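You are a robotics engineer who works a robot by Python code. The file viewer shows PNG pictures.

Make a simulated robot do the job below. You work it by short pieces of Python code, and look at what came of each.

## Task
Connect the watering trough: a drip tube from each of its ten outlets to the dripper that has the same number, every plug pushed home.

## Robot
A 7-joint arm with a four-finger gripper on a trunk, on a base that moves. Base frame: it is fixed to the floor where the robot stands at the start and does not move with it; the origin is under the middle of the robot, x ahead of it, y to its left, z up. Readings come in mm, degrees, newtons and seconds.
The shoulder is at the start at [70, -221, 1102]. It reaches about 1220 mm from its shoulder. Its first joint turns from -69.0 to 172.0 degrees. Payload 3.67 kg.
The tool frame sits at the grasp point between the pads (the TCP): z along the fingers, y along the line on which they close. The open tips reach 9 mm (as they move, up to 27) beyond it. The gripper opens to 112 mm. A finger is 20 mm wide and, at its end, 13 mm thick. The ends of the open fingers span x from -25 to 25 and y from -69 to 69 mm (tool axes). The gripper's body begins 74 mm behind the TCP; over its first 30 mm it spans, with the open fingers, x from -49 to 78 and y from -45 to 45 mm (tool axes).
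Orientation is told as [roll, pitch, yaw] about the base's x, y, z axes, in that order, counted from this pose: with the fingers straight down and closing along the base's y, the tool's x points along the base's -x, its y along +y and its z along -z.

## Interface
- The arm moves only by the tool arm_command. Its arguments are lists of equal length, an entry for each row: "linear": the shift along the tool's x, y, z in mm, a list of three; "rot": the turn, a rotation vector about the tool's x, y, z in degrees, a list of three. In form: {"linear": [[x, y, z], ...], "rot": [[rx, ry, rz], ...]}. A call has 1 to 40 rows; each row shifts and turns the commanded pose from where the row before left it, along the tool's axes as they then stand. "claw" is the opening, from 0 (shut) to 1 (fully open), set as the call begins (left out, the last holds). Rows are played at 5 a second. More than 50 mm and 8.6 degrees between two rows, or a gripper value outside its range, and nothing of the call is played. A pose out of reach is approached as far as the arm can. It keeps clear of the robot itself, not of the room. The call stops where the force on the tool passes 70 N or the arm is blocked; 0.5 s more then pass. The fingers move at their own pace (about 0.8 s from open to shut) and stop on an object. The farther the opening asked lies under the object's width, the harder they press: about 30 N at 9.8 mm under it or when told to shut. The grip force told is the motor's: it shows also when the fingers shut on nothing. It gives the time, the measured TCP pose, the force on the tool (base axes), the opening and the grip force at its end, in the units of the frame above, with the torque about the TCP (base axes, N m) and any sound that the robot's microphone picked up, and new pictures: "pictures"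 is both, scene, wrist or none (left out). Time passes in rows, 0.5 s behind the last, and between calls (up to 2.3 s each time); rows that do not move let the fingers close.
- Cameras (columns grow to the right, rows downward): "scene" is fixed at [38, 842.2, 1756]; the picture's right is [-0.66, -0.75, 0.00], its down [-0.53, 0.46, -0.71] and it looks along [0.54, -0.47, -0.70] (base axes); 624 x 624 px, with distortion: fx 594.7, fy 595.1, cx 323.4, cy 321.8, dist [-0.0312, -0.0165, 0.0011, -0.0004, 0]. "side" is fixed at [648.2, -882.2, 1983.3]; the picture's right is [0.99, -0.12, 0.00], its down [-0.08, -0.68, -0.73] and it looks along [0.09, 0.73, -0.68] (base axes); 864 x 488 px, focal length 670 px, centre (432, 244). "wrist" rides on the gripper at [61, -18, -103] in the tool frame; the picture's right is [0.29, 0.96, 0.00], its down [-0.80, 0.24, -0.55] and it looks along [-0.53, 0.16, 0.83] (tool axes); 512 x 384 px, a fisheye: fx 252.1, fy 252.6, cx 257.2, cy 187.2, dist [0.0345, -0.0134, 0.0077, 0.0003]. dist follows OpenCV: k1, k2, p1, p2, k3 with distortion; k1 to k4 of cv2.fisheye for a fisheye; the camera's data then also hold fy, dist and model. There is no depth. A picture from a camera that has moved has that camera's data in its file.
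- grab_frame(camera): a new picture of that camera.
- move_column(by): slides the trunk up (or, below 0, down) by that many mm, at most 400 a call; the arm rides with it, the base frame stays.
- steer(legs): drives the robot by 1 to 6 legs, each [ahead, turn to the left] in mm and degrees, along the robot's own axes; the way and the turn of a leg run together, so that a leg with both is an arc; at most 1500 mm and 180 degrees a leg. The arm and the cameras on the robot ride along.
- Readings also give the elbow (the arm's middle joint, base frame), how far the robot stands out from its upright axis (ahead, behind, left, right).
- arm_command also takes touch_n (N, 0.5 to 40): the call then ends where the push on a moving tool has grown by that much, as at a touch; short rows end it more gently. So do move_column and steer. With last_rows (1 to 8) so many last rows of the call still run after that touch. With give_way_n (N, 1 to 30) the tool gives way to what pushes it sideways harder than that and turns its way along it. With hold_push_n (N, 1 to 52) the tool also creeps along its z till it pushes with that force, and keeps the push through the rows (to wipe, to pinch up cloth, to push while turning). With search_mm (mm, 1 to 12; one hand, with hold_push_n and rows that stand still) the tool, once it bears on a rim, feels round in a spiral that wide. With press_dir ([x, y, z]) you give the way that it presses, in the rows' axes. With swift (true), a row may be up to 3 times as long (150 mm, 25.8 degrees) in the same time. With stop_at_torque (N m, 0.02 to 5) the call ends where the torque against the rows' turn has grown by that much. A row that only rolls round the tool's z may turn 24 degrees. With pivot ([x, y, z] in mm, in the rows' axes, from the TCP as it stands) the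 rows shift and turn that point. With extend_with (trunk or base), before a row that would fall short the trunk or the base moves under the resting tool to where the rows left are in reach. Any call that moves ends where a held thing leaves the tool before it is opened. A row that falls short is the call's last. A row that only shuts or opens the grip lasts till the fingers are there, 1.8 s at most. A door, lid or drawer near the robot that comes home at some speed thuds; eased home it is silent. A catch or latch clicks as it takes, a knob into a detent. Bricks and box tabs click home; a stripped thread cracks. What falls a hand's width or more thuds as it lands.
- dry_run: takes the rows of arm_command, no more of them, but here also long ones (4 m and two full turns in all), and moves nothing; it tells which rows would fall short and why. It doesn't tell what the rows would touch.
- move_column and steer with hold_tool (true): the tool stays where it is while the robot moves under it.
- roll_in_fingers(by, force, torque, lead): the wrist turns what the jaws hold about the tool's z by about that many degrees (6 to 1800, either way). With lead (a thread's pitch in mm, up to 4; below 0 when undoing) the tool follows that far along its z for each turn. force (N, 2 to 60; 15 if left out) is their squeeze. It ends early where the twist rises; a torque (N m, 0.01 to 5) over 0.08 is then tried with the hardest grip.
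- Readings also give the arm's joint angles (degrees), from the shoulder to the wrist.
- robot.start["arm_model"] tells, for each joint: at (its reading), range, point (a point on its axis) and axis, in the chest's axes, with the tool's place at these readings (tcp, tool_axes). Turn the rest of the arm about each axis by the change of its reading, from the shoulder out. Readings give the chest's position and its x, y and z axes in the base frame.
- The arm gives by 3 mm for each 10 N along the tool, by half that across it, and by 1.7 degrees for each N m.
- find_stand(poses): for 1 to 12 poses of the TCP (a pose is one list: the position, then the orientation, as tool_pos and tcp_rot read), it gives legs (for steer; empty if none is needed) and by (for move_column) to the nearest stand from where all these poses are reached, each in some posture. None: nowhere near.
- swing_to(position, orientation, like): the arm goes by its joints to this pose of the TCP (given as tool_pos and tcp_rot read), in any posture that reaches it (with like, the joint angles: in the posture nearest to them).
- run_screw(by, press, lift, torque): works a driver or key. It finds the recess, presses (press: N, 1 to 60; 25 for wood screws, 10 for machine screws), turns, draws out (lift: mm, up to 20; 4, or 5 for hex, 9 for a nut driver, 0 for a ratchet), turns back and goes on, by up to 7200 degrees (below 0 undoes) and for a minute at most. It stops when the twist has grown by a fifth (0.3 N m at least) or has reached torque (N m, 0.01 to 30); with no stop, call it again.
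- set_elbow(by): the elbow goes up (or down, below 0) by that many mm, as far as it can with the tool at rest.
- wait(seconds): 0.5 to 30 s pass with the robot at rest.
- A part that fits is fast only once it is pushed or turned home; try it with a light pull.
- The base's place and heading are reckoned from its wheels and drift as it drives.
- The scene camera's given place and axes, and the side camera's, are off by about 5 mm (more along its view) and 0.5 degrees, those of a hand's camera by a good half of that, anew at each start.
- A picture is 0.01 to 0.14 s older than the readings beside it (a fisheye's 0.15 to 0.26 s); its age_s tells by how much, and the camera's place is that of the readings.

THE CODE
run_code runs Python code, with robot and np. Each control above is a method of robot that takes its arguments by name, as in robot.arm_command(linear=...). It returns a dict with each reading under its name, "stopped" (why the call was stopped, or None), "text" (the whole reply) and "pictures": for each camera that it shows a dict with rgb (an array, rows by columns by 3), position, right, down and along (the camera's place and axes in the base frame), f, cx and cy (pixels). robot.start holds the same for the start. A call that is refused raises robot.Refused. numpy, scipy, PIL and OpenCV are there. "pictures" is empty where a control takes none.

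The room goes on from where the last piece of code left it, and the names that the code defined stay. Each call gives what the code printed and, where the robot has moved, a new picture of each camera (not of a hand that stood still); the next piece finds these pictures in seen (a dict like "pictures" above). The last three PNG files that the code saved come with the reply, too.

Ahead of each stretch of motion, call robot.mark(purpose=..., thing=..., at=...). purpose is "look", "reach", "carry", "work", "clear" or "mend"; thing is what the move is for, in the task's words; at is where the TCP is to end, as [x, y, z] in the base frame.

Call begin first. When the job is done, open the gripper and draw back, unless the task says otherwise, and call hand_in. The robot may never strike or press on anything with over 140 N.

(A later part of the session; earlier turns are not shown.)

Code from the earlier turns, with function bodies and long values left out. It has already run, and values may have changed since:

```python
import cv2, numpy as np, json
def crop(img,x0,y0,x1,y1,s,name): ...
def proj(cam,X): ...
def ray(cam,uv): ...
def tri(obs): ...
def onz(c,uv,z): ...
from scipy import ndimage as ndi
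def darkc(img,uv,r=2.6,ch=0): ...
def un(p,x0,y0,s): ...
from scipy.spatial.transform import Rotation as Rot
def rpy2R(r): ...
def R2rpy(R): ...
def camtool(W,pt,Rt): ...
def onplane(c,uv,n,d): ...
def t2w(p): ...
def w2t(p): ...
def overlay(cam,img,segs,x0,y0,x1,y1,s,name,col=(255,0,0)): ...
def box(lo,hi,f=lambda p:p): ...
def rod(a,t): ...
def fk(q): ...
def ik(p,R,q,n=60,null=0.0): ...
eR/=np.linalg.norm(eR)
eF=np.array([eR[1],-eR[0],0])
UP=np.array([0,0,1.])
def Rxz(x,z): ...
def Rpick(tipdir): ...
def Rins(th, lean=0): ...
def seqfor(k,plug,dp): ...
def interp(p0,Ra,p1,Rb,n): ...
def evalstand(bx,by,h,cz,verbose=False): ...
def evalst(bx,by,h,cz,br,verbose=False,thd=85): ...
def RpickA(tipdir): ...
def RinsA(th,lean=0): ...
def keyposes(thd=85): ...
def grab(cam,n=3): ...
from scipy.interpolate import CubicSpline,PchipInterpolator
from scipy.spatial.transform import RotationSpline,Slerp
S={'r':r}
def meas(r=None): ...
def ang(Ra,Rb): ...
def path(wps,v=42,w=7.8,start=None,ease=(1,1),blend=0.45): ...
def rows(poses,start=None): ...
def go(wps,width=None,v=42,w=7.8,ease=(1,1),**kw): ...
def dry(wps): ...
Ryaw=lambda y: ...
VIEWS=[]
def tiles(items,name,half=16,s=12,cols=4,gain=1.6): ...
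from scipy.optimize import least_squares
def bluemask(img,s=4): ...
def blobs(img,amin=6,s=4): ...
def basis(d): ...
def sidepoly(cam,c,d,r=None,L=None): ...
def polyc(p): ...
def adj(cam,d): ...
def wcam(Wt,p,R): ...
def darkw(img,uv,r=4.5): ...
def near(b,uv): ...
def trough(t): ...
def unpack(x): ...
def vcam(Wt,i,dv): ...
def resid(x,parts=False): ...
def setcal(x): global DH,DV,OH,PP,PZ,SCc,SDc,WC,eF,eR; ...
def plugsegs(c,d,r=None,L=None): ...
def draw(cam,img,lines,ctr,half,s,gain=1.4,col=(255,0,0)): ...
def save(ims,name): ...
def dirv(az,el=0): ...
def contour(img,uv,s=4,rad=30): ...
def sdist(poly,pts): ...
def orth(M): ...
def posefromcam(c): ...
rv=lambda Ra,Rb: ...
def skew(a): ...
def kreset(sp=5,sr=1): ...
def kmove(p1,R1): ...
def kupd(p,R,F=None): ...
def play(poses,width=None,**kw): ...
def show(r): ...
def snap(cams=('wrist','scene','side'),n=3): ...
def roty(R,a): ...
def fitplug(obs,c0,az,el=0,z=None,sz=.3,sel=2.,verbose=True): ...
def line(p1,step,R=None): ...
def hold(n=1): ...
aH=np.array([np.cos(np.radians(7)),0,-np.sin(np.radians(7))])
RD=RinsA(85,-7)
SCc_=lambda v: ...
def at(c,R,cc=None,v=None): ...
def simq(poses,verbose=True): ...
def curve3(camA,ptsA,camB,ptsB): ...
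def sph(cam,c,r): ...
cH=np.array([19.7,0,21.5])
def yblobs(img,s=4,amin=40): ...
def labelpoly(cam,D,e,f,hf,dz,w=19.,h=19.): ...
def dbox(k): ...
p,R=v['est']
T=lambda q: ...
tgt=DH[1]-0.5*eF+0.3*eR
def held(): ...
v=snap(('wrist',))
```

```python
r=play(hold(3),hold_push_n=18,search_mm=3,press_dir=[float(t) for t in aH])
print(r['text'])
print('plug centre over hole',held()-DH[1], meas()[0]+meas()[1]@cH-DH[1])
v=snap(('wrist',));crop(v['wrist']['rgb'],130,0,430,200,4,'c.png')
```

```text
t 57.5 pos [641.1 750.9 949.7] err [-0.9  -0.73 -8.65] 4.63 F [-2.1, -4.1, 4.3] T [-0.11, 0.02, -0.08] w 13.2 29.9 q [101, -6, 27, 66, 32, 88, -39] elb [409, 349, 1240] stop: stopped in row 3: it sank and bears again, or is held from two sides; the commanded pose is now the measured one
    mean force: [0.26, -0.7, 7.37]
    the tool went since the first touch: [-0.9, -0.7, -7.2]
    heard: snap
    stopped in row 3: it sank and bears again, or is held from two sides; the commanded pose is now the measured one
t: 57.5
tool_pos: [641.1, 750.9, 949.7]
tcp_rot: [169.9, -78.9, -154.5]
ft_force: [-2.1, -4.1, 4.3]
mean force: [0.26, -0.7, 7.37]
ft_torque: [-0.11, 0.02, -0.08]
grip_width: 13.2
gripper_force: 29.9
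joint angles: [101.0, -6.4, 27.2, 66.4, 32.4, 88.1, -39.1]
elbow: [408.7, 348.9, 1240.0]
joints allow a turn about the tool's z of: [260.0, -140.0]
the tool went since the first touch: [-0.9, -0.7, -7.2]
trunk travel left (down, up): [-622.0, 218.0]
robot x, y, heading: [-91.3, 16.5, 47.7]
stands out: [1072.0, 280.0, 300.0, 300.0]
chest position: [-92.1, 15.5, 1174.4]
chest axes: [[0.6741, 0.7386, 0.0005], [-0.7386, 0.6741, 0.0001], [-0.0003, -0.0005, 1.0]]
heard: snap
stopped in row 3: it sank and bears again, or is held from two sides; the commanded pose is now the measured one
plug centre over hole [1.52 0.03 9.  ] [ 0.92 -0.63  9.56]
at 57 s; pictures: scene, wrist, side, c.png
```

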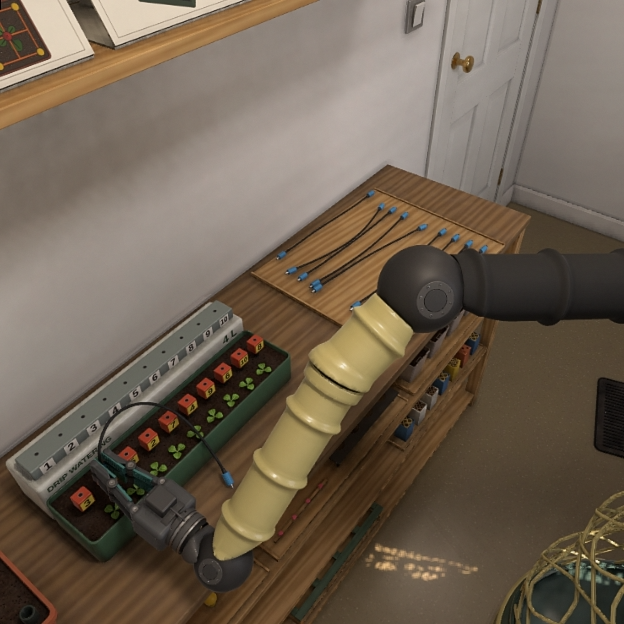

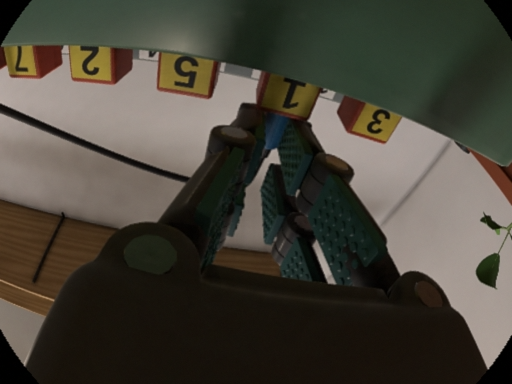

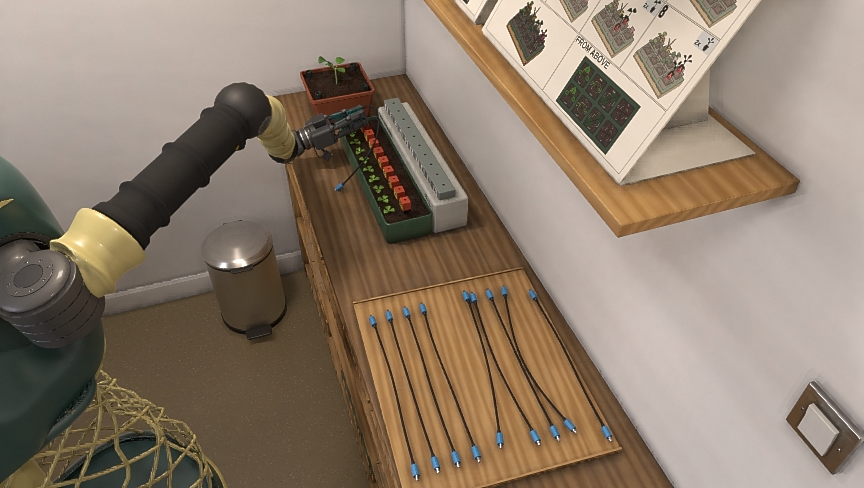

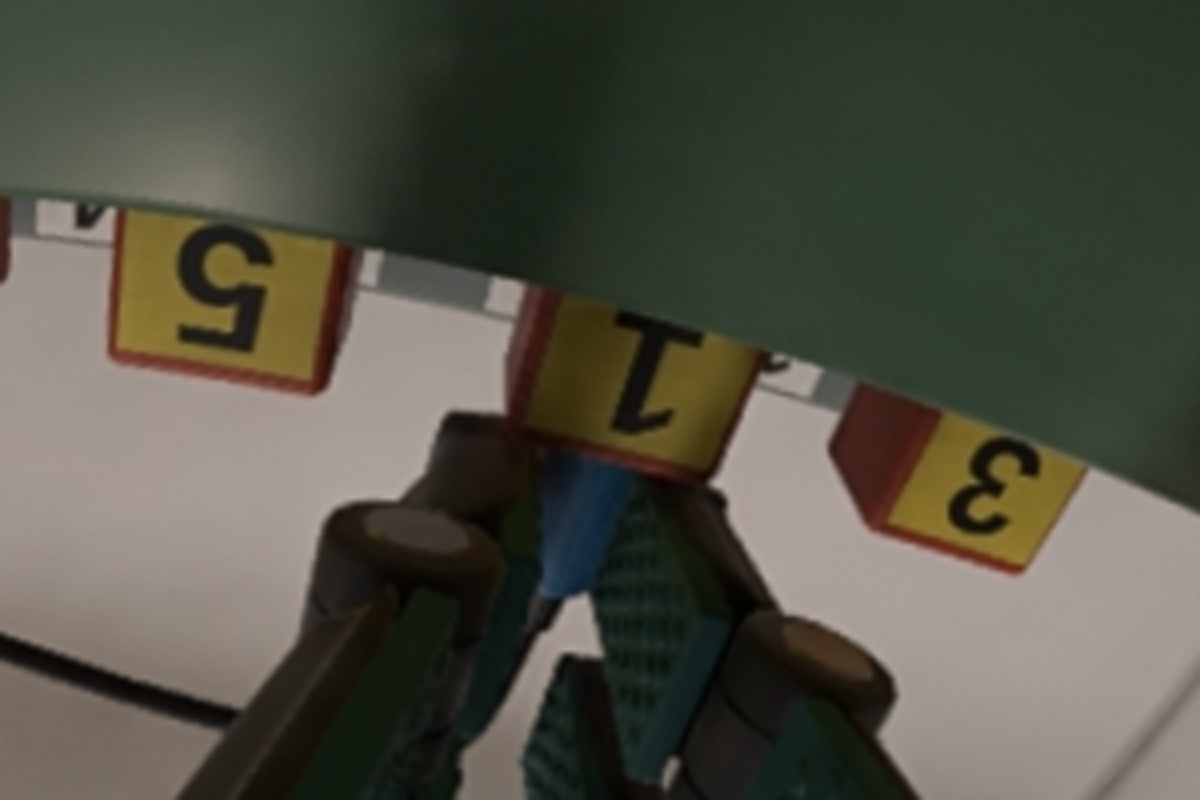

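```python
z0=S['p'][2]
r=play(line(S['p']+[0,0,1.8],1.0)+[(S['p']+[0,0,1.8],S['R'])]*0)
print('rose',meas()[0][2]-z0)
robot.mark(purpose='clear',thing='plug in dripper 1',at=[float(t) for t in S['p']+90*eF+[0,0,40]])
r=play(hold(1),width=28)
r=go([(S['p']+35*eF+[0,0,6],S['R'],25),(S['p']+90*eF+[0,0,45],S['R'])],v=35)
v=snap();crop(v['scene']['rgb'],0,280,380,624,3,'a.png');crop(v['side']['rgb'],250,50,500,300,4,'b.png');crop(v['wrist']['rgb'],130,0,430,200,4,'c.png')
```

```text
t 58.0 pos [641.1 750.9 949.8] err [-1.05 -1.06 -0.89] 0.11 F [-1.9, -3.5, -0.1] T [-0.11, 0.11, -0.1] w 13.2 29.5 q [101, -6, 27, 67, 32, 88, -39] elb [408, 346, 1243] stop: None
rose 0.9146937671699789
t 59.0 pos [641.4 751.1 949.7] err [-0.61 -0.7  -0.68] 0.27 F [-0.5, -0.2, 0.3] T [-0.02, 0.02, 0.01] w 27.7 0.0 q [101, -6, 27, 67, 33, 88, -39] elb [407, 347, 1240] stop: None
    mean force: [-0.5, -0.54, 0.19]
t 60.4 pos [554.4 732.6 996. ] err [0.57 0.28 0.9 ] 0.16 F [-0.2, 0.1, 0.9] T [0.0, 0.0, -0.02] w 27.7 0.0 q [108, -8, 31, 79, 36, 96, -39] elb [387, 347, 1305] stop: None
at 60 s; pictures: scene, wrist, side, a.png, b.png, c.png
```

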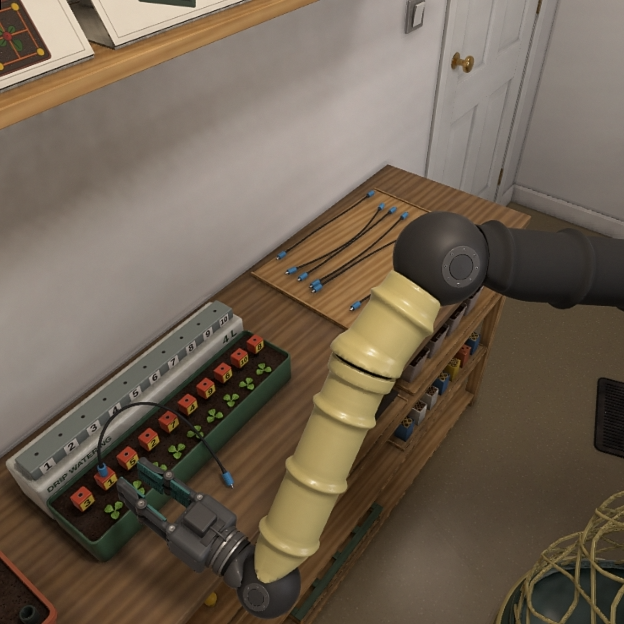

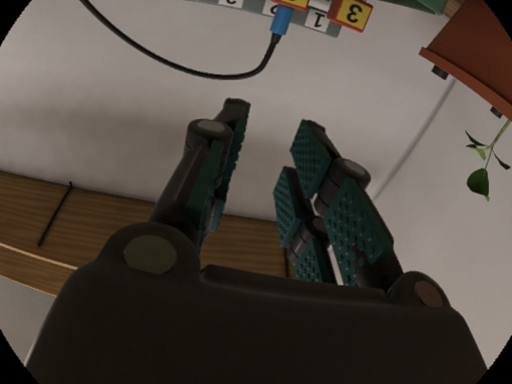

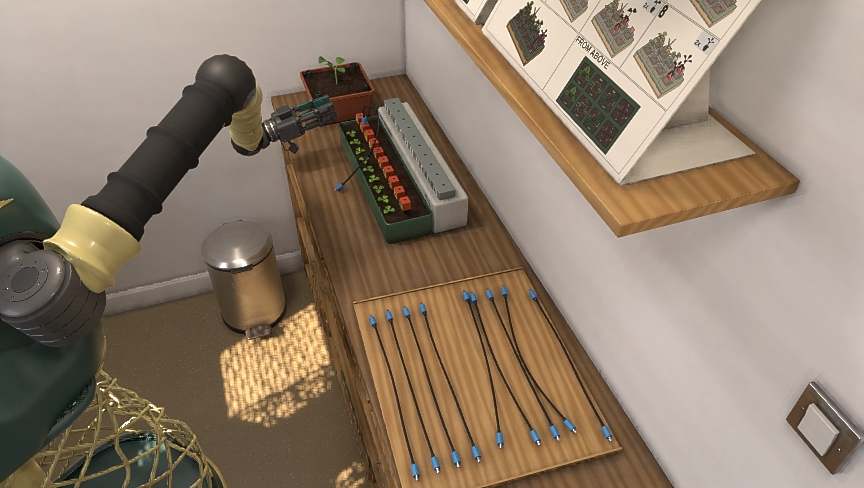

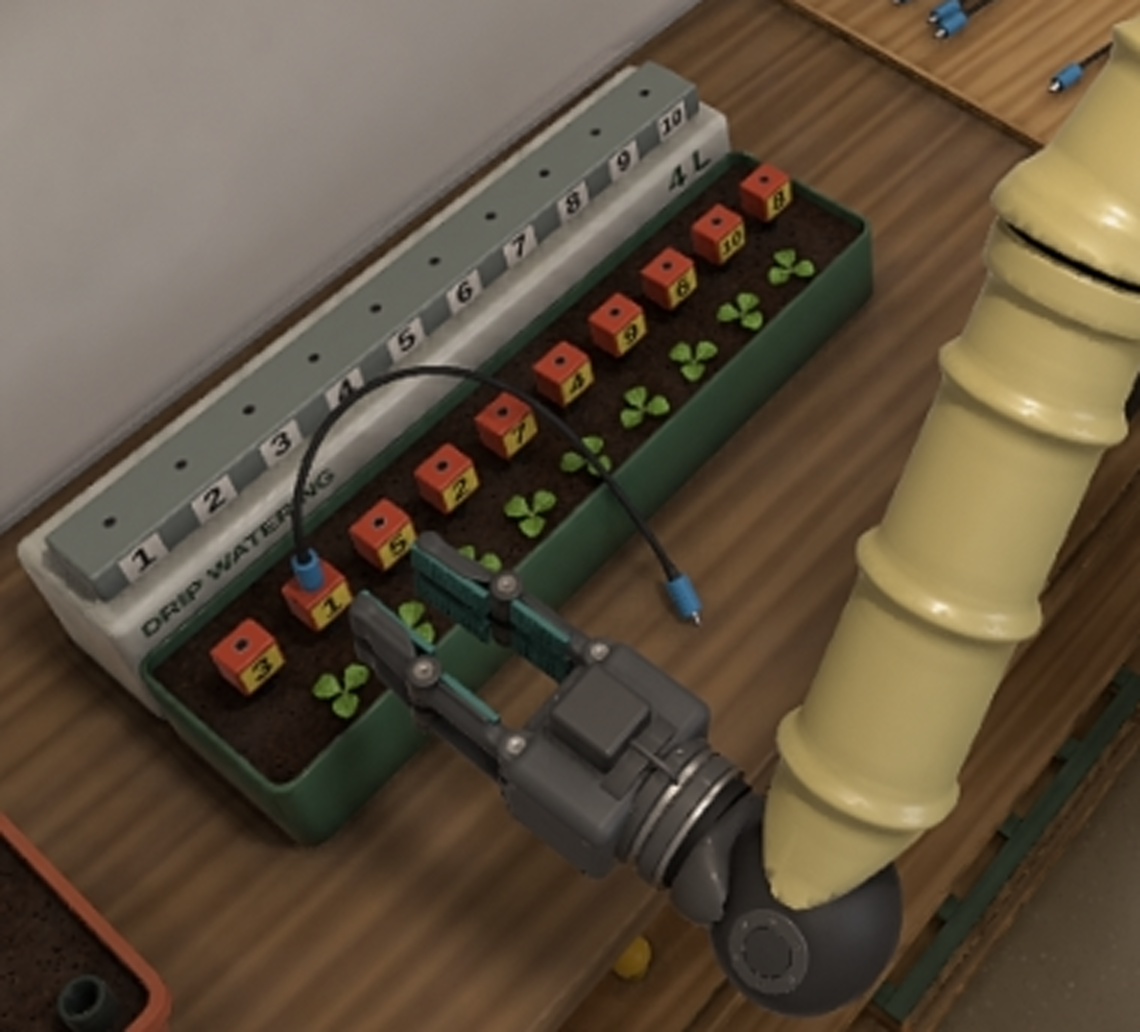

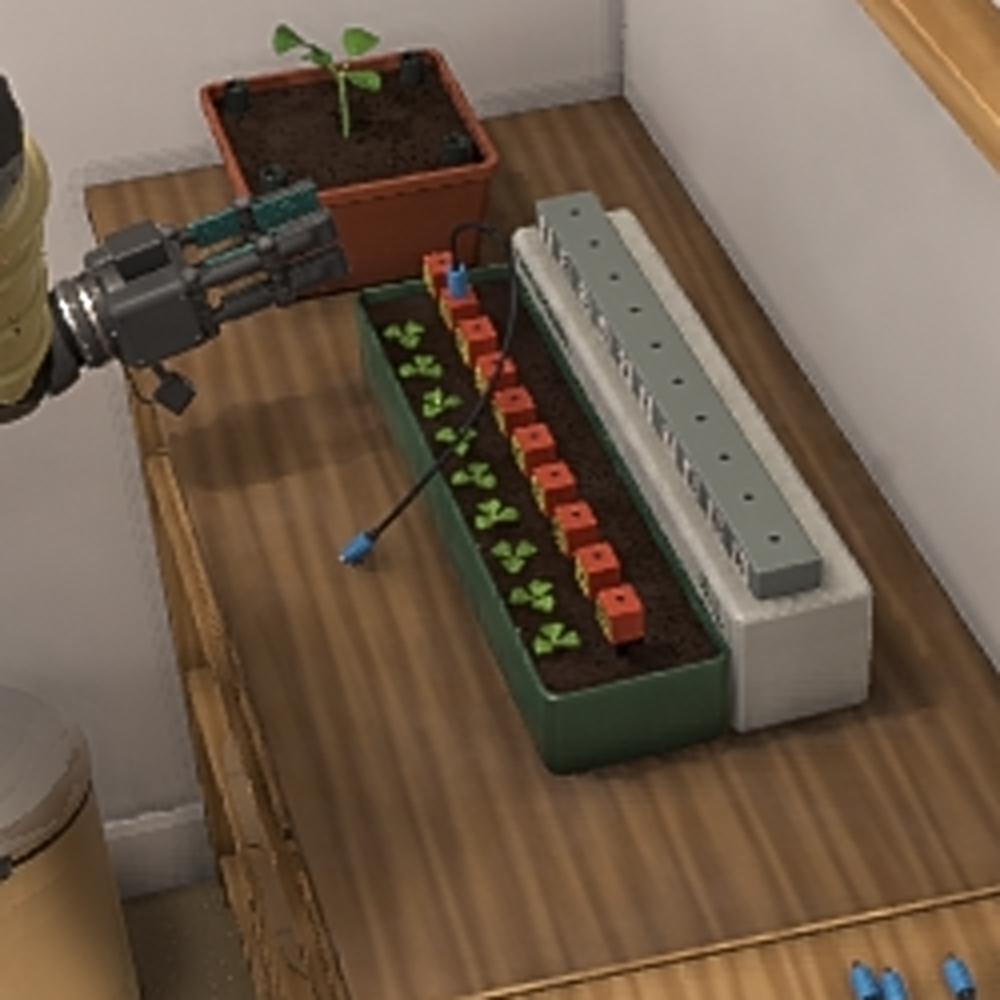

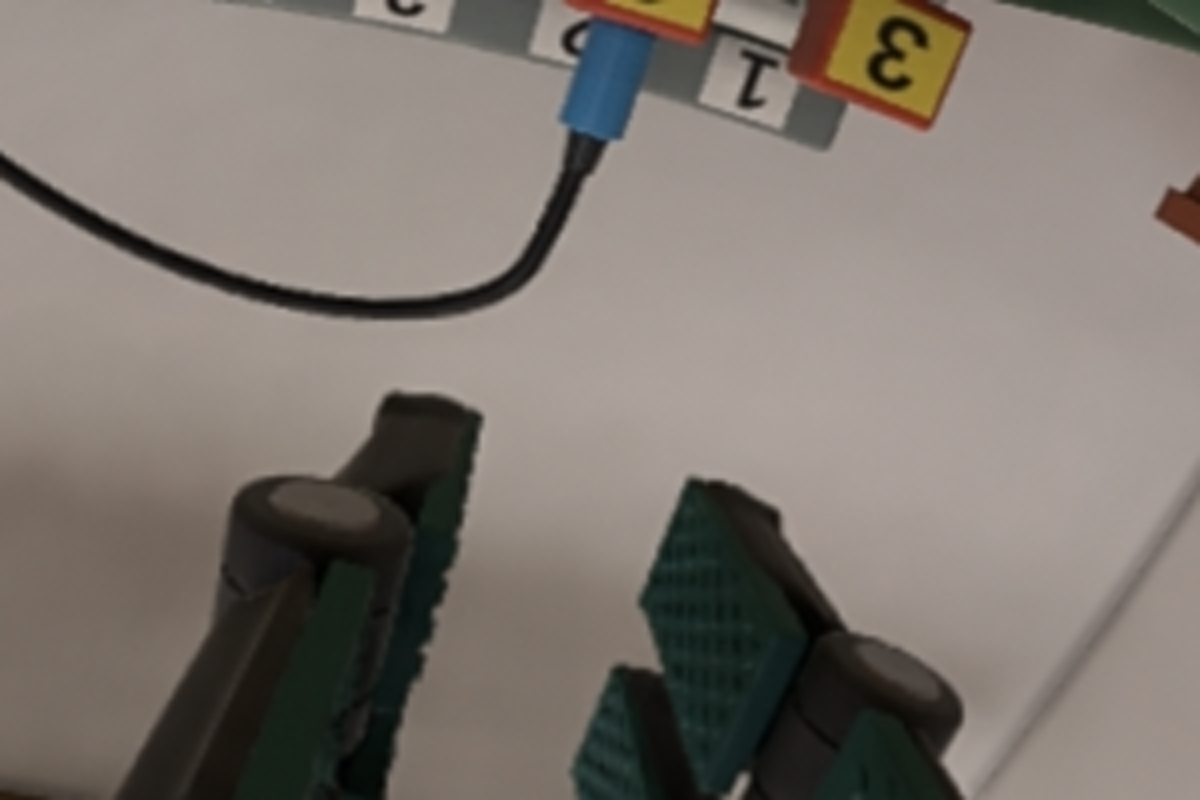

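```python
def findB(v,k,guess=None):
    bs=blobs(v['scene']['rgb'],8);bd=blobs(v['side']['rgb'],10);c=[]
    for a in bs:
        for b in bd:
            X,e=tri([(SCc,a[:2]),(SDc,b[:2])])
            if e[0]<2.5 and 815<X[2]<915 and (X-DH[k])@eF>20 and X[1]>200: c.append(X)
    return c
print(findB(v,1))
B=findB(v,1)[0]
pf=fitplug([(SCc,v['scene']['rgb'],1),(SDc,v['side']['rgb'],1)],B,-135,-35,sel=30)
def tipdir(v,B,ptsc,ptsd): 
    X,e=tri([(SCc,ptsc),(SDc,ptsd)]);d=B-X;d/=np.linalg.norm(d);return X,e,np.degrees(np.arctan2(d[1],d[0])),np.degrees(np.arcsin(d[2]))
C=curve3(SCc,[un(p,0,280,3) for p in[(300,480),(335,410),(400,372),(480,382),(560,432),(610,482),(640,522),(660,553)]],SDc,[un(p,250,50,4) for p in[(457,262),(460,232),(485,226),(510,255),(513,310),(495,375),(460,435),(420,480),(375,530)]]);print(C)
d=pf[:3]-C[-2,:3];d/=np.linalg.norm(d);print(np.degrees(np.arctan2(d[1],d[0])),np.degrees(np.arcsin(d[2])))
print('front',(B-DH[1])@eF,'right',(B-DH[1])@eR)
save([draw(c,im,plugsegs(pf[:3],dirv(pf[3],pf[4])),proj(c,pf[:3]),20,14) for c,im in((SCc,v['scene']['rgb']),(SDc,v['side']['rgb']))],'b.png')
pa=fitplug([(SCc,v['scene']['rgb'],1),(SDc,v['side']['rgb'],1)],DH[1]+[0,0,11],0,-89.9,sel=.1);print(pa[:3]-DH[1])
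```

```text
[array([577.2 , 590.76, 834.56])]
plug [ 578.35  590.83  835.88 -182.    -47.61] res 0.2 69
[[ 703.43  736.95  954.18    0.07]
 [ 691.5   709.18 1003.53    0.01]
 [ 700.88  668.81  992.11    0.05]
 [ 690.24  632.37  962.74    0.2 ]
 [ 661.79  605.83  921.17    0.01]
 [ 633.31  595.46  892.79    0.02]
 [ 612.17  592.05  872.2     0.25]
 [ 597.37  590.83  855.98    0.08]]
-177.93559378677296 -47.020461544688814
front 120.5817498999816 right 145.58923600116648
plug [ 663.25  757.8   939.54 1856.78  -89.9 ] res 0.39 75
[-0.73 -0.9  14.65]
at 60 s; pictures: b.png
```

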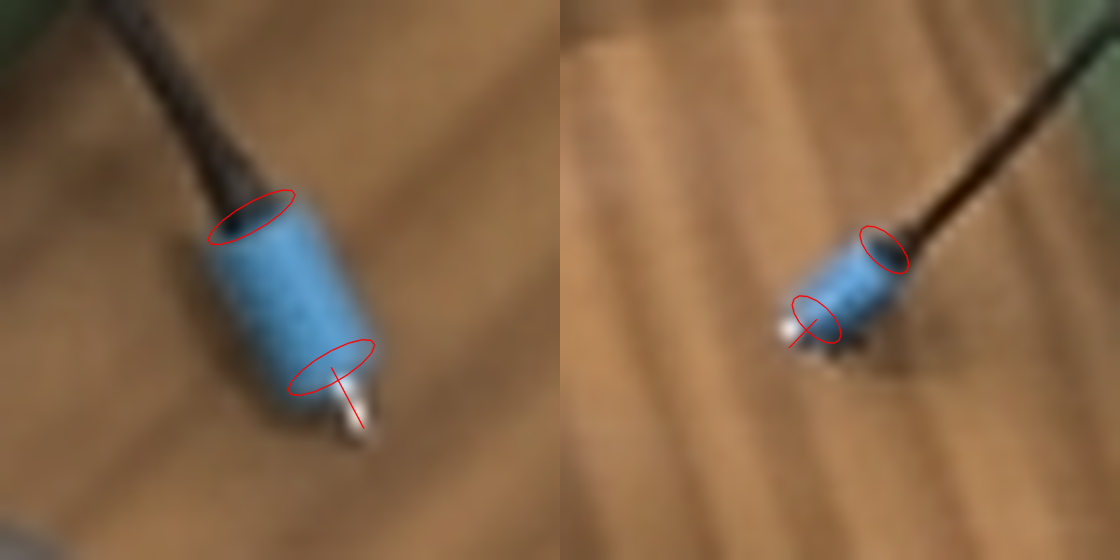

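```python
c0=DH[1]+[0,0,9.5]
save([draw(c,im,plugsegs(c0,-UP)+dbox(1),proj(c,c0),h,s) for c,im,h,s in((SCc,v['scene']['rgb'],20,14),(SDc,v['side']['rgb'],20,14),(v['wc'],v['wrist']['rgb'],40,7))],'b.png')
```

```text
at 60 s; pictures: b.png
```

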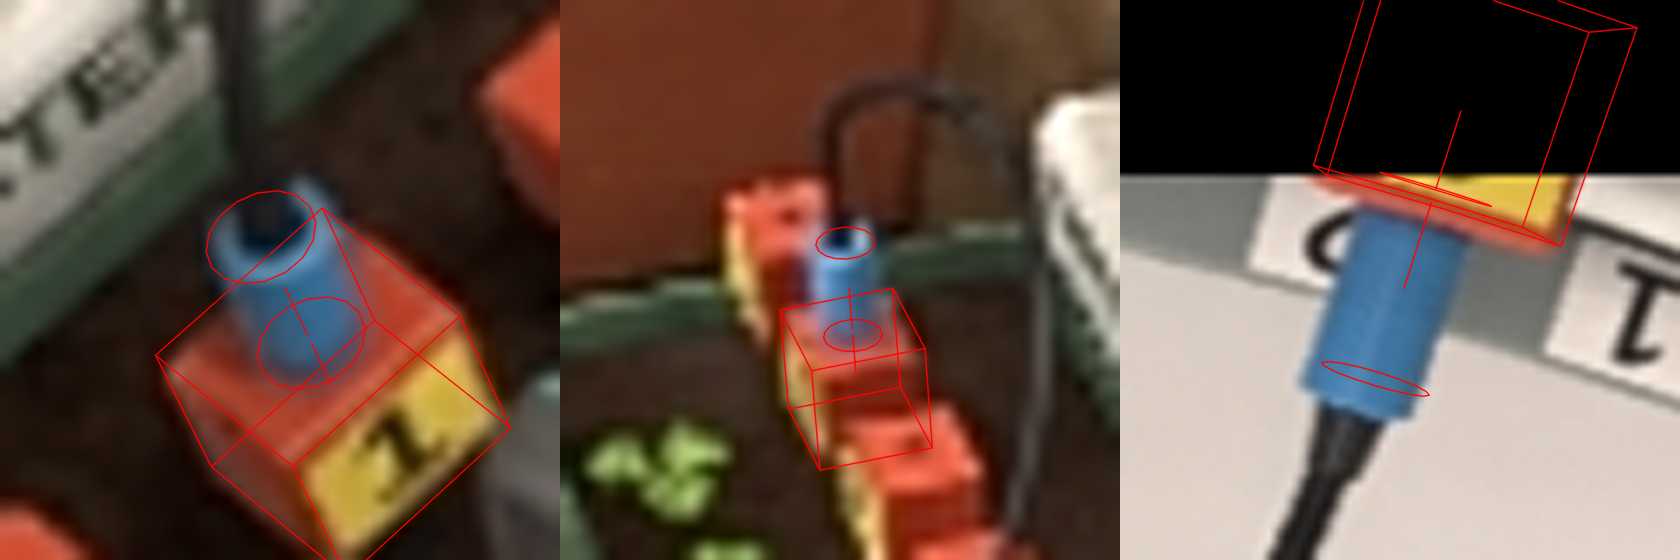

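```python
def RfromPlug(d,side,a):
    """tool axes so that tool-vector a lies along d, and tool y along side"""
    d=d/np.linalg.norm(d);y=np.array(side,float);y=y-d*(y@d);y/=np.linalg.norm(y)
    return np.c_[d,y,np.cross(d,y)]@np.c_[a,[0,1,0],np.cross(a,[0,1,0])].T
def aB(al): return np.array([-np.sin(np.radians(al)),0,np.cos(np.radians(al))])
def RgB(az,el,al): return RfromPlug(dirv(az,el),Rpick(dirv(az))[:,1],aB(al))
def RoB(th,a): return RfromPlug(-UP,Rins(th)[:,1],a)
cB=np.array([-21.5,0,22.5]);AL=58
Rg=RgB(180,-47,AL);print(Rg[:,0],Rg[:,2]);RO=RoB(12,aB(AL));print(RO[:,0],RO[:,2])
Bc=pf[:3].copy()
Rmid=Rot.from_rotvec(np.radians(-35)*np.array([0,1.,0])).as_matrix()@Rpick([0,-1,0]);print(Rmid[:,0],Rmid[:,2])
pg=Bc-Rg@cB
wps=[([490,660,1020],Rmid),(pg-70*Rg[:,2]+[-15,0,0],Rg),(pg-30*Rg[:,2],Rg,22)]
w2_=[(pg,Rg),at([690,620,1010],Slerp([0,1],Rot.from_matrix([Rg,RO]))(.5).as_matrix(),cB),at(OH[0]+[0,0,60]+40*eR,RO,cB),at(OH[0]+[0,0,11],RO,cB)]
simq(path(wps+w2_));dry(wps+w2_)
```

```text
[ 0.97 -0.    0.26] [ 0.26 -0.   -0.97]
[-0.    0.53  0.85] [-0.    0.85 -0.53]
[0. 1. 0.] [ 0.57  0.   -0.82]
min [ 84.  -7.  33.  43.  37.  30. -38.] max [109.  36.  94.  88. 115. 103. 107.] err 1.5158245029548805e-15
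every row is in reach
at 60 s; pictures: scene, wrist, side
```

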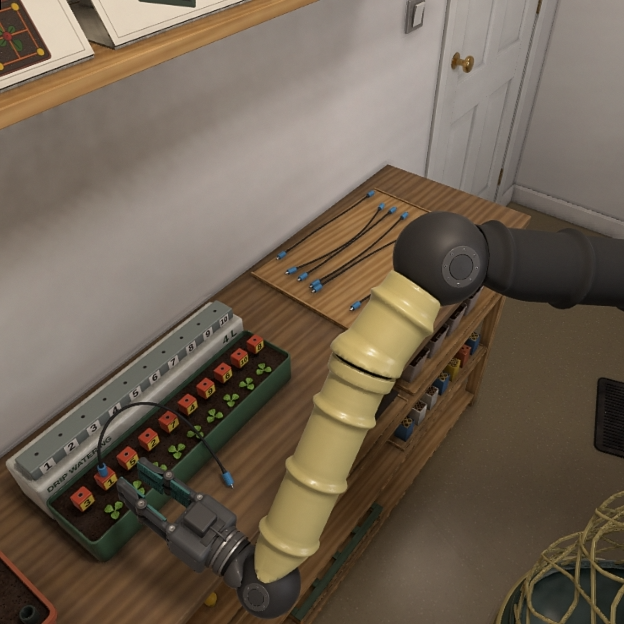

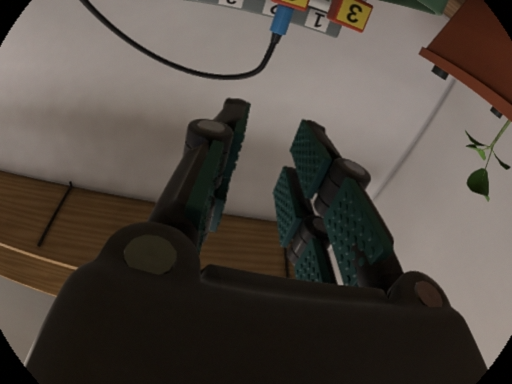

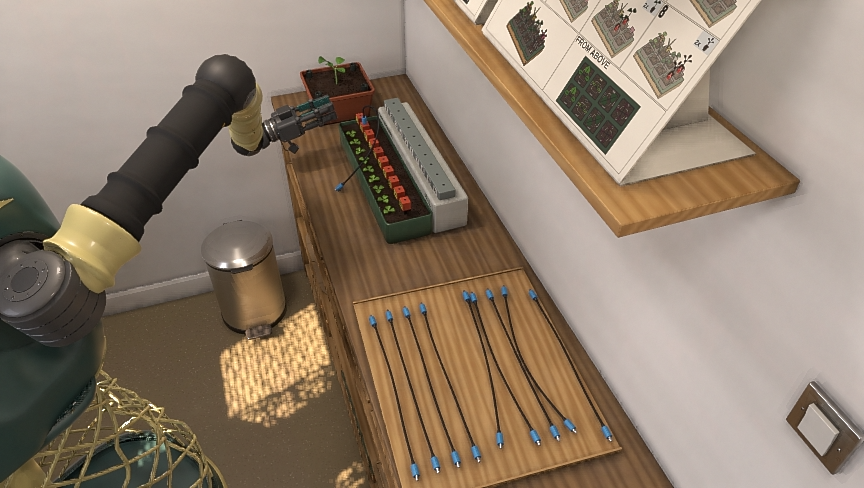

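```python
def boxpts(lo,hi,step=9):
    g=[np.linspace(a,b,max(2,int(np.ceil((b-a)/step))+1)) for a,b in zip(lo,hi)];G=np.stack(np.meshgrid(*g,indexing='ij'),-1).reshape(-1,3)
    return G[((G==np.array(lo))|(G==np.array(hi))).any(1)]
def handpts(w):
    o={};h=w/2;F=[]
    for sx in(1,-1):
        for sy in(1,-1):
            F.append(boxpts((5,h,-18),(25,h+13,26.5),7)*[sx,sy,1])
            for t in np.linspace(0,1,7): F.append((boxpts((5,-9,0),(25,9,0.1),9)+[0,(h+9)*(1-t)+27*t,-22-55*t])*[sx,sy,1])
    o['fing']=np.concatenate(F);o['body']=np.r_[boxpts((-26,-42,-140),(26,42,-76)),boxpts((-49,-15,-122),(-26,15,-90))]
    o['cam']=np.r_[boxpts((55,-34,-125),(87,-6,-93)),boxpts((26,-25,-145),(70,-10,-115))]
    t=np.linspace(0,2*np.pi,20);o['wrist']=np.concatenate([np.c_[r_*np.cos(t),r_*np.sin(t),np.full(20,z)] for z,r_ in[(-150,34),(-170,34),(-190,38),(-205,44),(-221,47),(-240,42),(-258,28)]])
    return o
def tf(X): C=DH.mean(0);X=X-[C[0],C[1],0];return np.stack([X@eR,X@eF,X[...,2]],-1)
def sdbox(X,lo,hi):
    d=np.maximum(np.array(lo)-X,X-np.array(hi));return np.linalg.norm(np.maximum(d,0),axis=-1)+np.minimum(d.max(-1),0)
PLUGGED=[('D',1)]
def statics():
    o={'table':((-1000,-260,700),(1050,208,821)),'trough':((-245,-62,800),(245,62,890)),'tank':((-247,-143,800),(247,-62,921)),'bar':((-233,-125,900),(233,-80,945)),'wall':((-2000,-400,0),(2000,-250,3000)),'shelf':((-2000,-400,1465),(2000,0,1900)),'pot':((-520,-120,800),(-340,90,930))}
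    for k in range(10):o['d%d'%k]=(((k-4.5)*46-12,-12,900),((k-4.5)*46+12,12,925))
    for ty,k in PLUGGED:
        f,z=(0,925) if ty=='D' else(-102.4,945);o['plug%s%d'%(ty,k)]=(((k-4.5)*46-6,f-6,z),((k-4.5)*46+6,f+6,z+30))
    return o
def clear(poses,w,tubes=None,thr=15):
    H=handpts(w);res={};ps=[(S['p'],S['R'])]+list(poses)
    for i,(p,R) in enumerate(ps):
        for hn,hp in H.items():
            Xw=p+hp@R.T;X=tf(Xw)
            for n,(lo,hi) in statics().items():
                d=sdbox(X,lo,hi).min()
                if d<thr and d<res.get((hn,n),(1e9,))[0]:res[(hn,n)]=(round(float(d),1),i)
            for n,tb in (tubes or {}).items():
                d=np.linalg.norm(Xw[:,None]-tb[None],axis=-1).min()-2.4
                if d<thr and d<res.get((hn,n),(1e9,))[0]:res[(hn,n)]=(round(float(d),1),i)
    print('clear(%d rows):'%len(poses),res)
def dens(Pn,n=60):
    Pn=np.array(Pn);s=np.r_[0,np.cumsum(np.linalg.norm(np.diff(Pn,axis=0),axis=1))];return CubicSpline(s,Pn)(np.linspace(0,s[-1],n))
tb=dens(np.r_[[DH[1]+[0,0,22],DH[1]+[0,0,40]],C[1:,:3],[Bc]])
clear(path(wps+[(pg,Rg)]),36,{'tube':tb})
robot.mark(purpose='reach',thing='loose plug of tube 1',at=[float(t) for t in pg])
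wps=[([495,670,1015],Rmid),(pg-75*Rg[:,2]+[-15,0,0],Rg),(pg-14*Rg[:,2],Rg,22)]
r=go(wps,width=38)
v=snap();crop(v['wrist']['rgb'],130,60,430,300,4,'c.png')
save([draw(c,im,plugsegs(Bc,dirv(180,-47)),proj(c,Bc),h,s) for c,im,h,s in((SCc,v['scene']['rgb'],40,7),(SDc,v['side']['rgb'],40,7),(v['wc'],v['wrist']['rgb'],40,7))],'b.png')
```

```text
clear(31 rows): {('fing', 'trough'): (5.9, 31), ('fing', 'tube'): (14.0, 30), ('fing', 'table'): (10.1, 31)}
t 67.0 pos [588.9 589.8 874.9] err [-0.77 -1.03 -1.8 ] 0.1 F [0.1, -0.2, -0.1] T [-0.02, 0.01, 0.01] w 37.5 0.0 q [87, 29, 85, 84, 73, 87, 104] elb [598, 115, 1149] stop: None
at 67 s; pictures: scene, wrist, side, c.png, b.png
```

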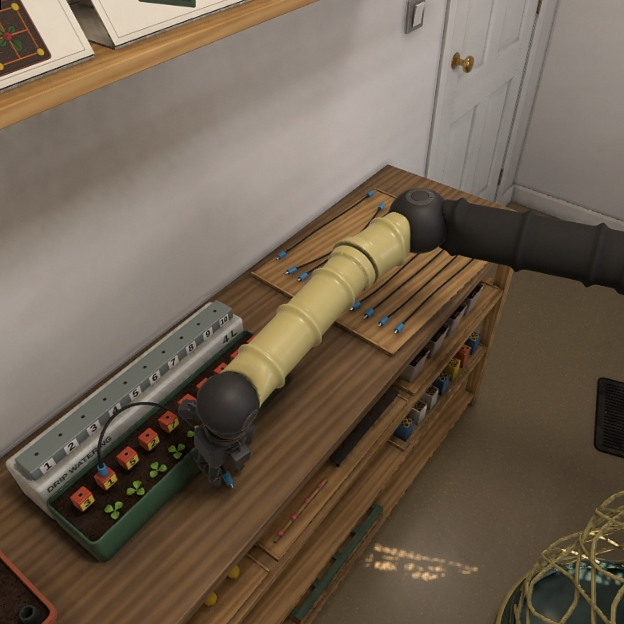

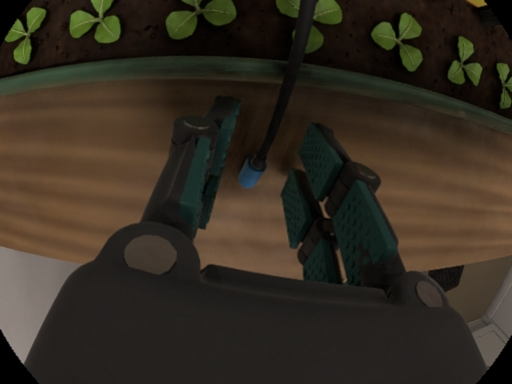

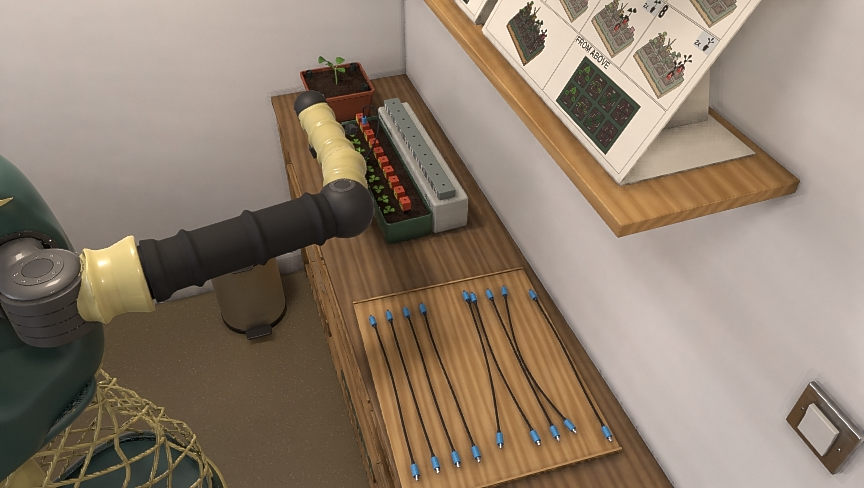

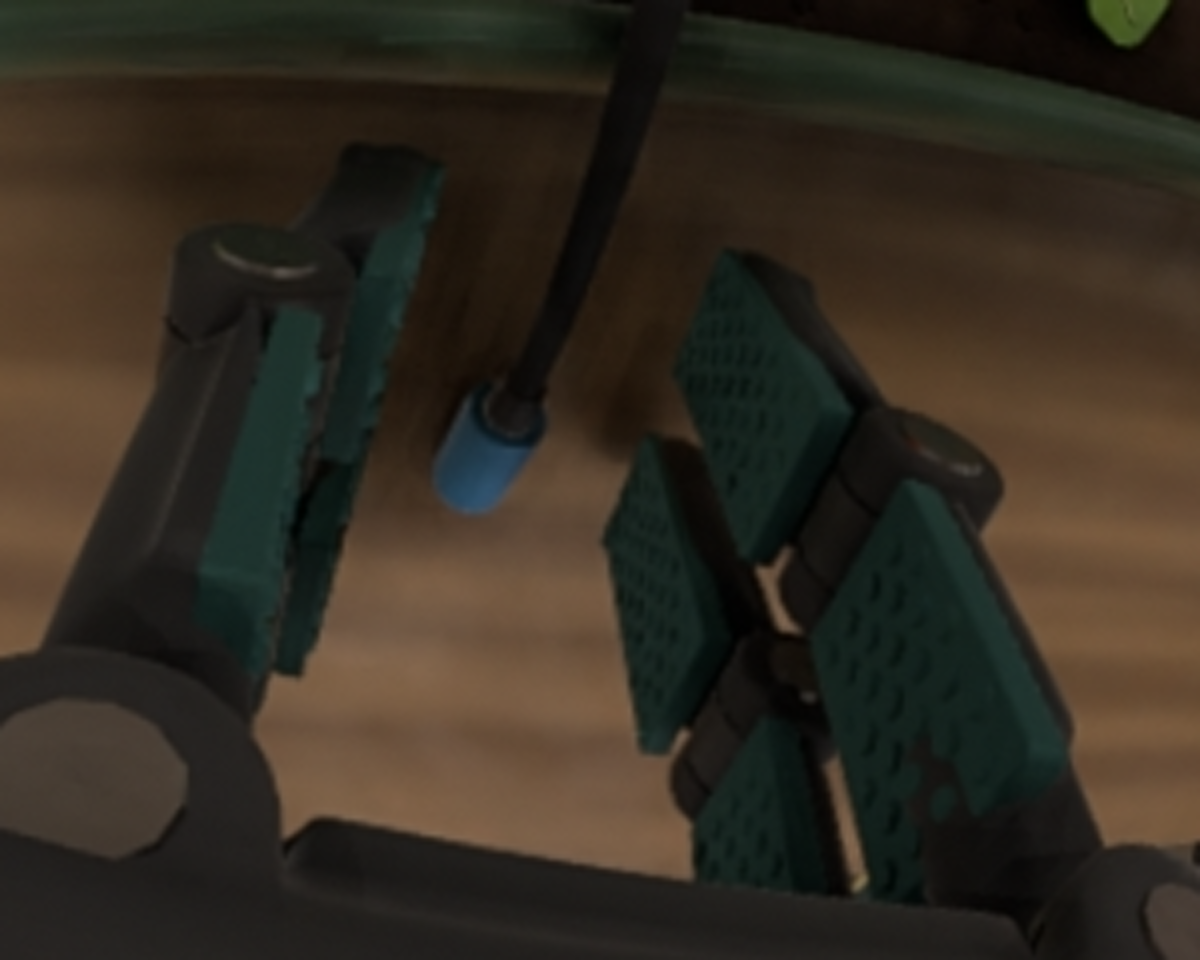

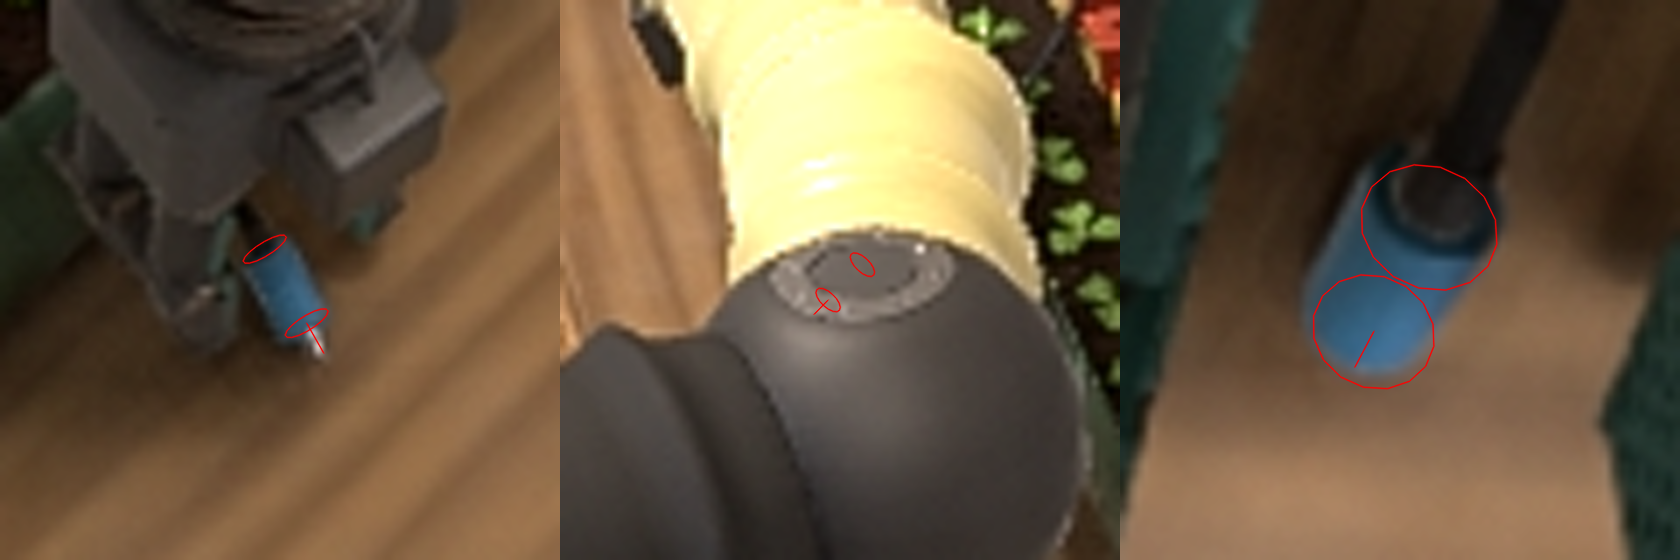

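```python
PR=6.4
def silpoly(cam,c,d,r=6.4,L=22.):
    d,u,w=basis(d);t=np.linspace(0,2*np.pi,25)[:-1];ring=r*(np.outer(np.cos(t),u)+np.outer(np.sin(t),w))
    p=proj(cam,np.r_[c+ring+d*L/2,c+ring-d*L/2]);return p[cv2.convexHull(p.astype(np.float32),returnPoints=False)[:,0]]
def contour2(img,uv,s=4,rad=25,hull=False):
    a=cv2.resize(img.astype(np.float32),None,fx=s,fy=s,interpolation=cv2.INTER_CUBIC)
    m=(a[...,2]-a[...,0]>5)&(a[...,2]>a[...,1]*1.04);core=bluemask(img,s)
    l,n=ndi.label(m);ys,xs=np.nonzero(m&core);U=(xs+.5)/s-.5;V=(ys+.5)/s-.5
    if not len(U):return None
    i=np.argmin(np.hypot(U-uv[0],V-uv[1]))
    if np.hypot(U[i]-uv[0],V[i]-uv[1])>rad:return None
    mm=ndi.binary_fill_holes(l==l[ys[i],xs[i]]).astype(np.uint8)
    c=max(cv2.findContours(mm,cv2.RETR_EXTERNAL,cv2.CHAIN_APPROX_NONE)[0],key=len)[:,0,:]
    h=cv2.convexHull(c)[:,0,:].astype(float);c=c[::3];c=c[np.abs(sdist(h,c.astype(float)))<1.5]
    return (c+.5)/s-.5
def refine(v,c0,az,el,sp=1.5,sa=3.,sz=None,pic='b.png',extra=[]):
    cam=v['wc'];ct=contour2(v['wrist']['rgb'],proj(cam,c0))
    w=1/np.sqrt(len(ct)/25)/.4
    f=lambda p:np.r_[w*(sdist(silpoly(cam,p[:3],dirv(p[3],p[4])),ct)-p[5]),(p[:3]-c0)/np.array([sp*2,sp*2,sz or sp]),(p[3]-az)/sa/2,(p[4]-el)/sa,p[5]/.3]
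    s_=least_squares(f,np.r_[c0,az,el,0],loss='soft_l1');p=s_.x
    print('refined',p,'shift',p[:3]-c0,'res',np.abs(s_.fun[:len(ct)]/w).mean().round(2))
    if pic:save([draw(cam,v['wrist']['rgb'],plugsegs(p[:3],dirv(p[3],p[4])),proj(cam,p[:3]),36,8,gain=1.8)]+extra,pic)
    return p[:3],p[3],p[4]
Bc2,az,el=refine(v,Bc,180,-47)
print(S['R'].T@(Bc2-S['p']),S['R'].T@dirv(az,el),aB(AL))
```

```text
refined [579.04 591.58 834.9  179.12 -49.76  -0.47] shift [ 0.69  0.76 -0.98] res 0.22
[-21.12  -1.01  36.99] [-0.82 -0.01  0.57] [-0.85  0.    0.53]
at 67 s; pictures: b.png
```

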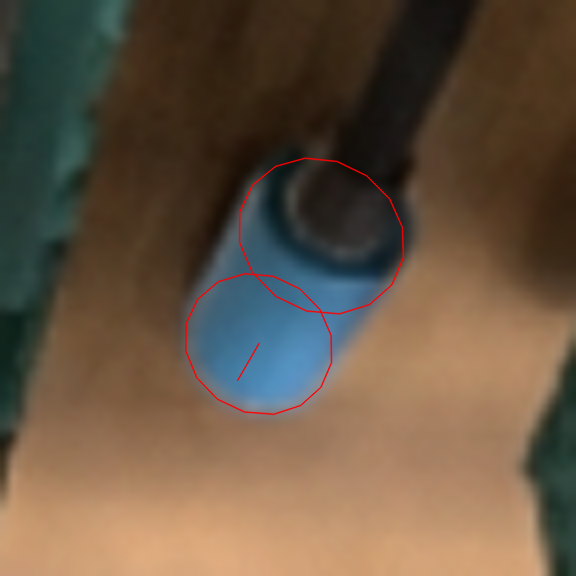

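```python
def refine(v,c0,az,el,sp=1.5,sa=3.,sz=None,pic='b.png',extra=[],thr=55):
    cam=v['wc'];img=v['wrist']['rgb'];uv=proj(cam,c0);s=4
    a=cv2.resize(img.astype(np.float32),None,fx=s,fy=s,interpolation=cv2.INTER_CUBIC);core=bluemask(img,s)
    l,n=ndi.label(core);ys,xs=np.nonzero(core);i=np.argmin(np.hypot((xs+.5)/s-.5-uv[0],(ys+.5)/s-.5-uv[1]));core=l==l[ys[i],xs[i]]
    Bc_=np.median(a[...,2][core]);m=(a[...,2]-a[...,0]>4)&(a[...,2]>0.55*Bc_)&(a[...,2]>a[...,1]*1.02)&ndi.binary_dilation(core,iterations=8)
    mm=ndi.binary_fill_holes(m).astype(np.uint8);ct=max(cv2.findContours(mm,cv2.RETR_EXTERNAL,cv2.CHAIN_APPROX_NONE)[0],key=len)[::3,0,:];ct=(ct+.5)/s-.5
    w=1/np.sqrt(len(ct)/25)/.4
    f=lambda p:np.r_[w*(sdist(sidepoly(cam,p[:3],dirv(p[3],p[4]),6.2,22.4),ct)-p[5]),(p[:3]-c0)/np.array([sp*2,sp*2,sz or sp]),(p[3]-az)/sa/2,(p[4]-el)/sa,p[5]/.3]
    s_=least_squares(f,np.r_[c0,az,el,0],loss='soft_l1');p=s_.x
    print('refined',p,'shift',p[:3]-c0,'res',np.abs(s_.fun[:len(ct)]/w).mean().round(2))
    if pic:
        im=draw(cam,img,plugsegs(p[:3],dirv(p[3],p[4]),6.2,22.4),proj(cam,p[:3]),36,8,gain=1.8);u0=np.round(proj(cam,p[:3]))-36
        for q in ct: cv2.circle(im,tuple(int(t) for t in (q-u0+.5)*8),1,(0,255,0),-1)
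        save([im]+extra,pic)
    return p[:3],p[3],p[4]
Bc2,az,el=refine(v,Bc,180,-47)
print(S['R'].T@(Bc2-S['p']),S['R'].T@dirv(az,el),aB(AL))
```

```text
refined [580.48 591.54 835.91 177.57 -42.91  -0.09] shift [2.13 0.71 0.03] res 0.3
[-19.47  -0.96  36.37] [-0.88 -0.03  0.47] [-0.85  0.    0.53]
at 67 s; pictures: b.png
```

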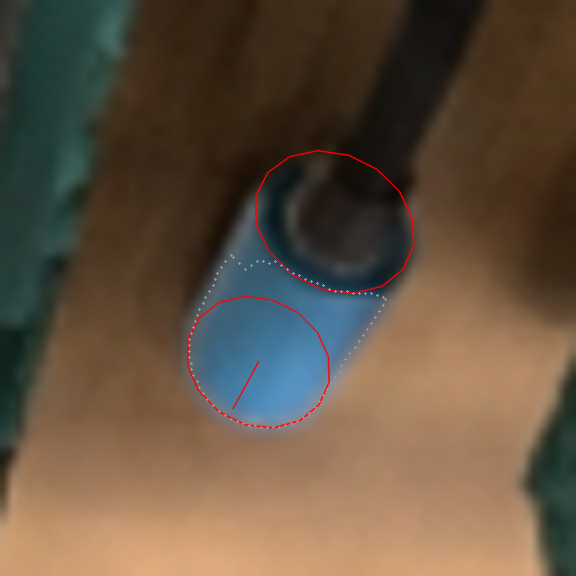

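```python
AL=61.5;Rg=RgB(az,el,AL);cB=np.array([-21.,0,22.]);pg=Bc2-Rg@cB
r=play(line(pg,7,Rg),width=24)
v=snap(('wrist',));Bc3,az,el=refine(v,Bc2,az,el,sp=1,sa=2,pic=None);v_pre=v
r=play(hold(1),width=0)
cH=S['R'].T@(Bc3-S['p']);aH=S['R'].T@dirv(az,el);print(cH,aH)
v=snap();crop(v['wrist']['rgb'],130,60,430,300,4,'c.png')
cH[1]=0;aH[1]=0;aH/=np.linalg.norm(aH)
def showheld(v,name='b.png',half=40):
    save([draw(WC,v['wrist']['rgb'],plugsegs(cH,aH,6.2,22.4),proj(WC,cH),half,8,gain=2)],name)
save([draw(WC,vv['wrist']['rgb'],plugsegs(cH,aH,6.2,22.4),proj(WC,cH),36,8,gain=2) for vv in(v_pre,v)],'b.png')
```

```text
t 68.0 pos [596.4 591.8 861.6] err [ 1.07  0.89 -0.85] 0.3 F [-0.3, -0.5, 0.2] T [-0.01, 0.0, -0.01] w 23.4 0.1 q [86, 29, 85, 83, 73, 86, 105] elb [598, 120, 1140] stop: None
refined [580.37 591.19 835.81 177.58 -42.76  -0.28] shift [-0.1  -0.35 -0.11] res 0.41
t 68.9 pos [595.5 591.5 862.8] err [-0.26  0.27  0.67] 0.33 F [0.0, -0.6, 0.5] T [0.03, 0.09, 0.0] w 12.8 29.9 q [86, 29, 85, 83, 73, 86, 105] elb [599, 116, 1140] stop: None
    mean force: [-0.09, -0.26, 0.33]
[-21.43   0.8   21.75] [-0.88  0.    0.47]
at 69 s; pictures: scene, wrist, side, c.png, b.png
```

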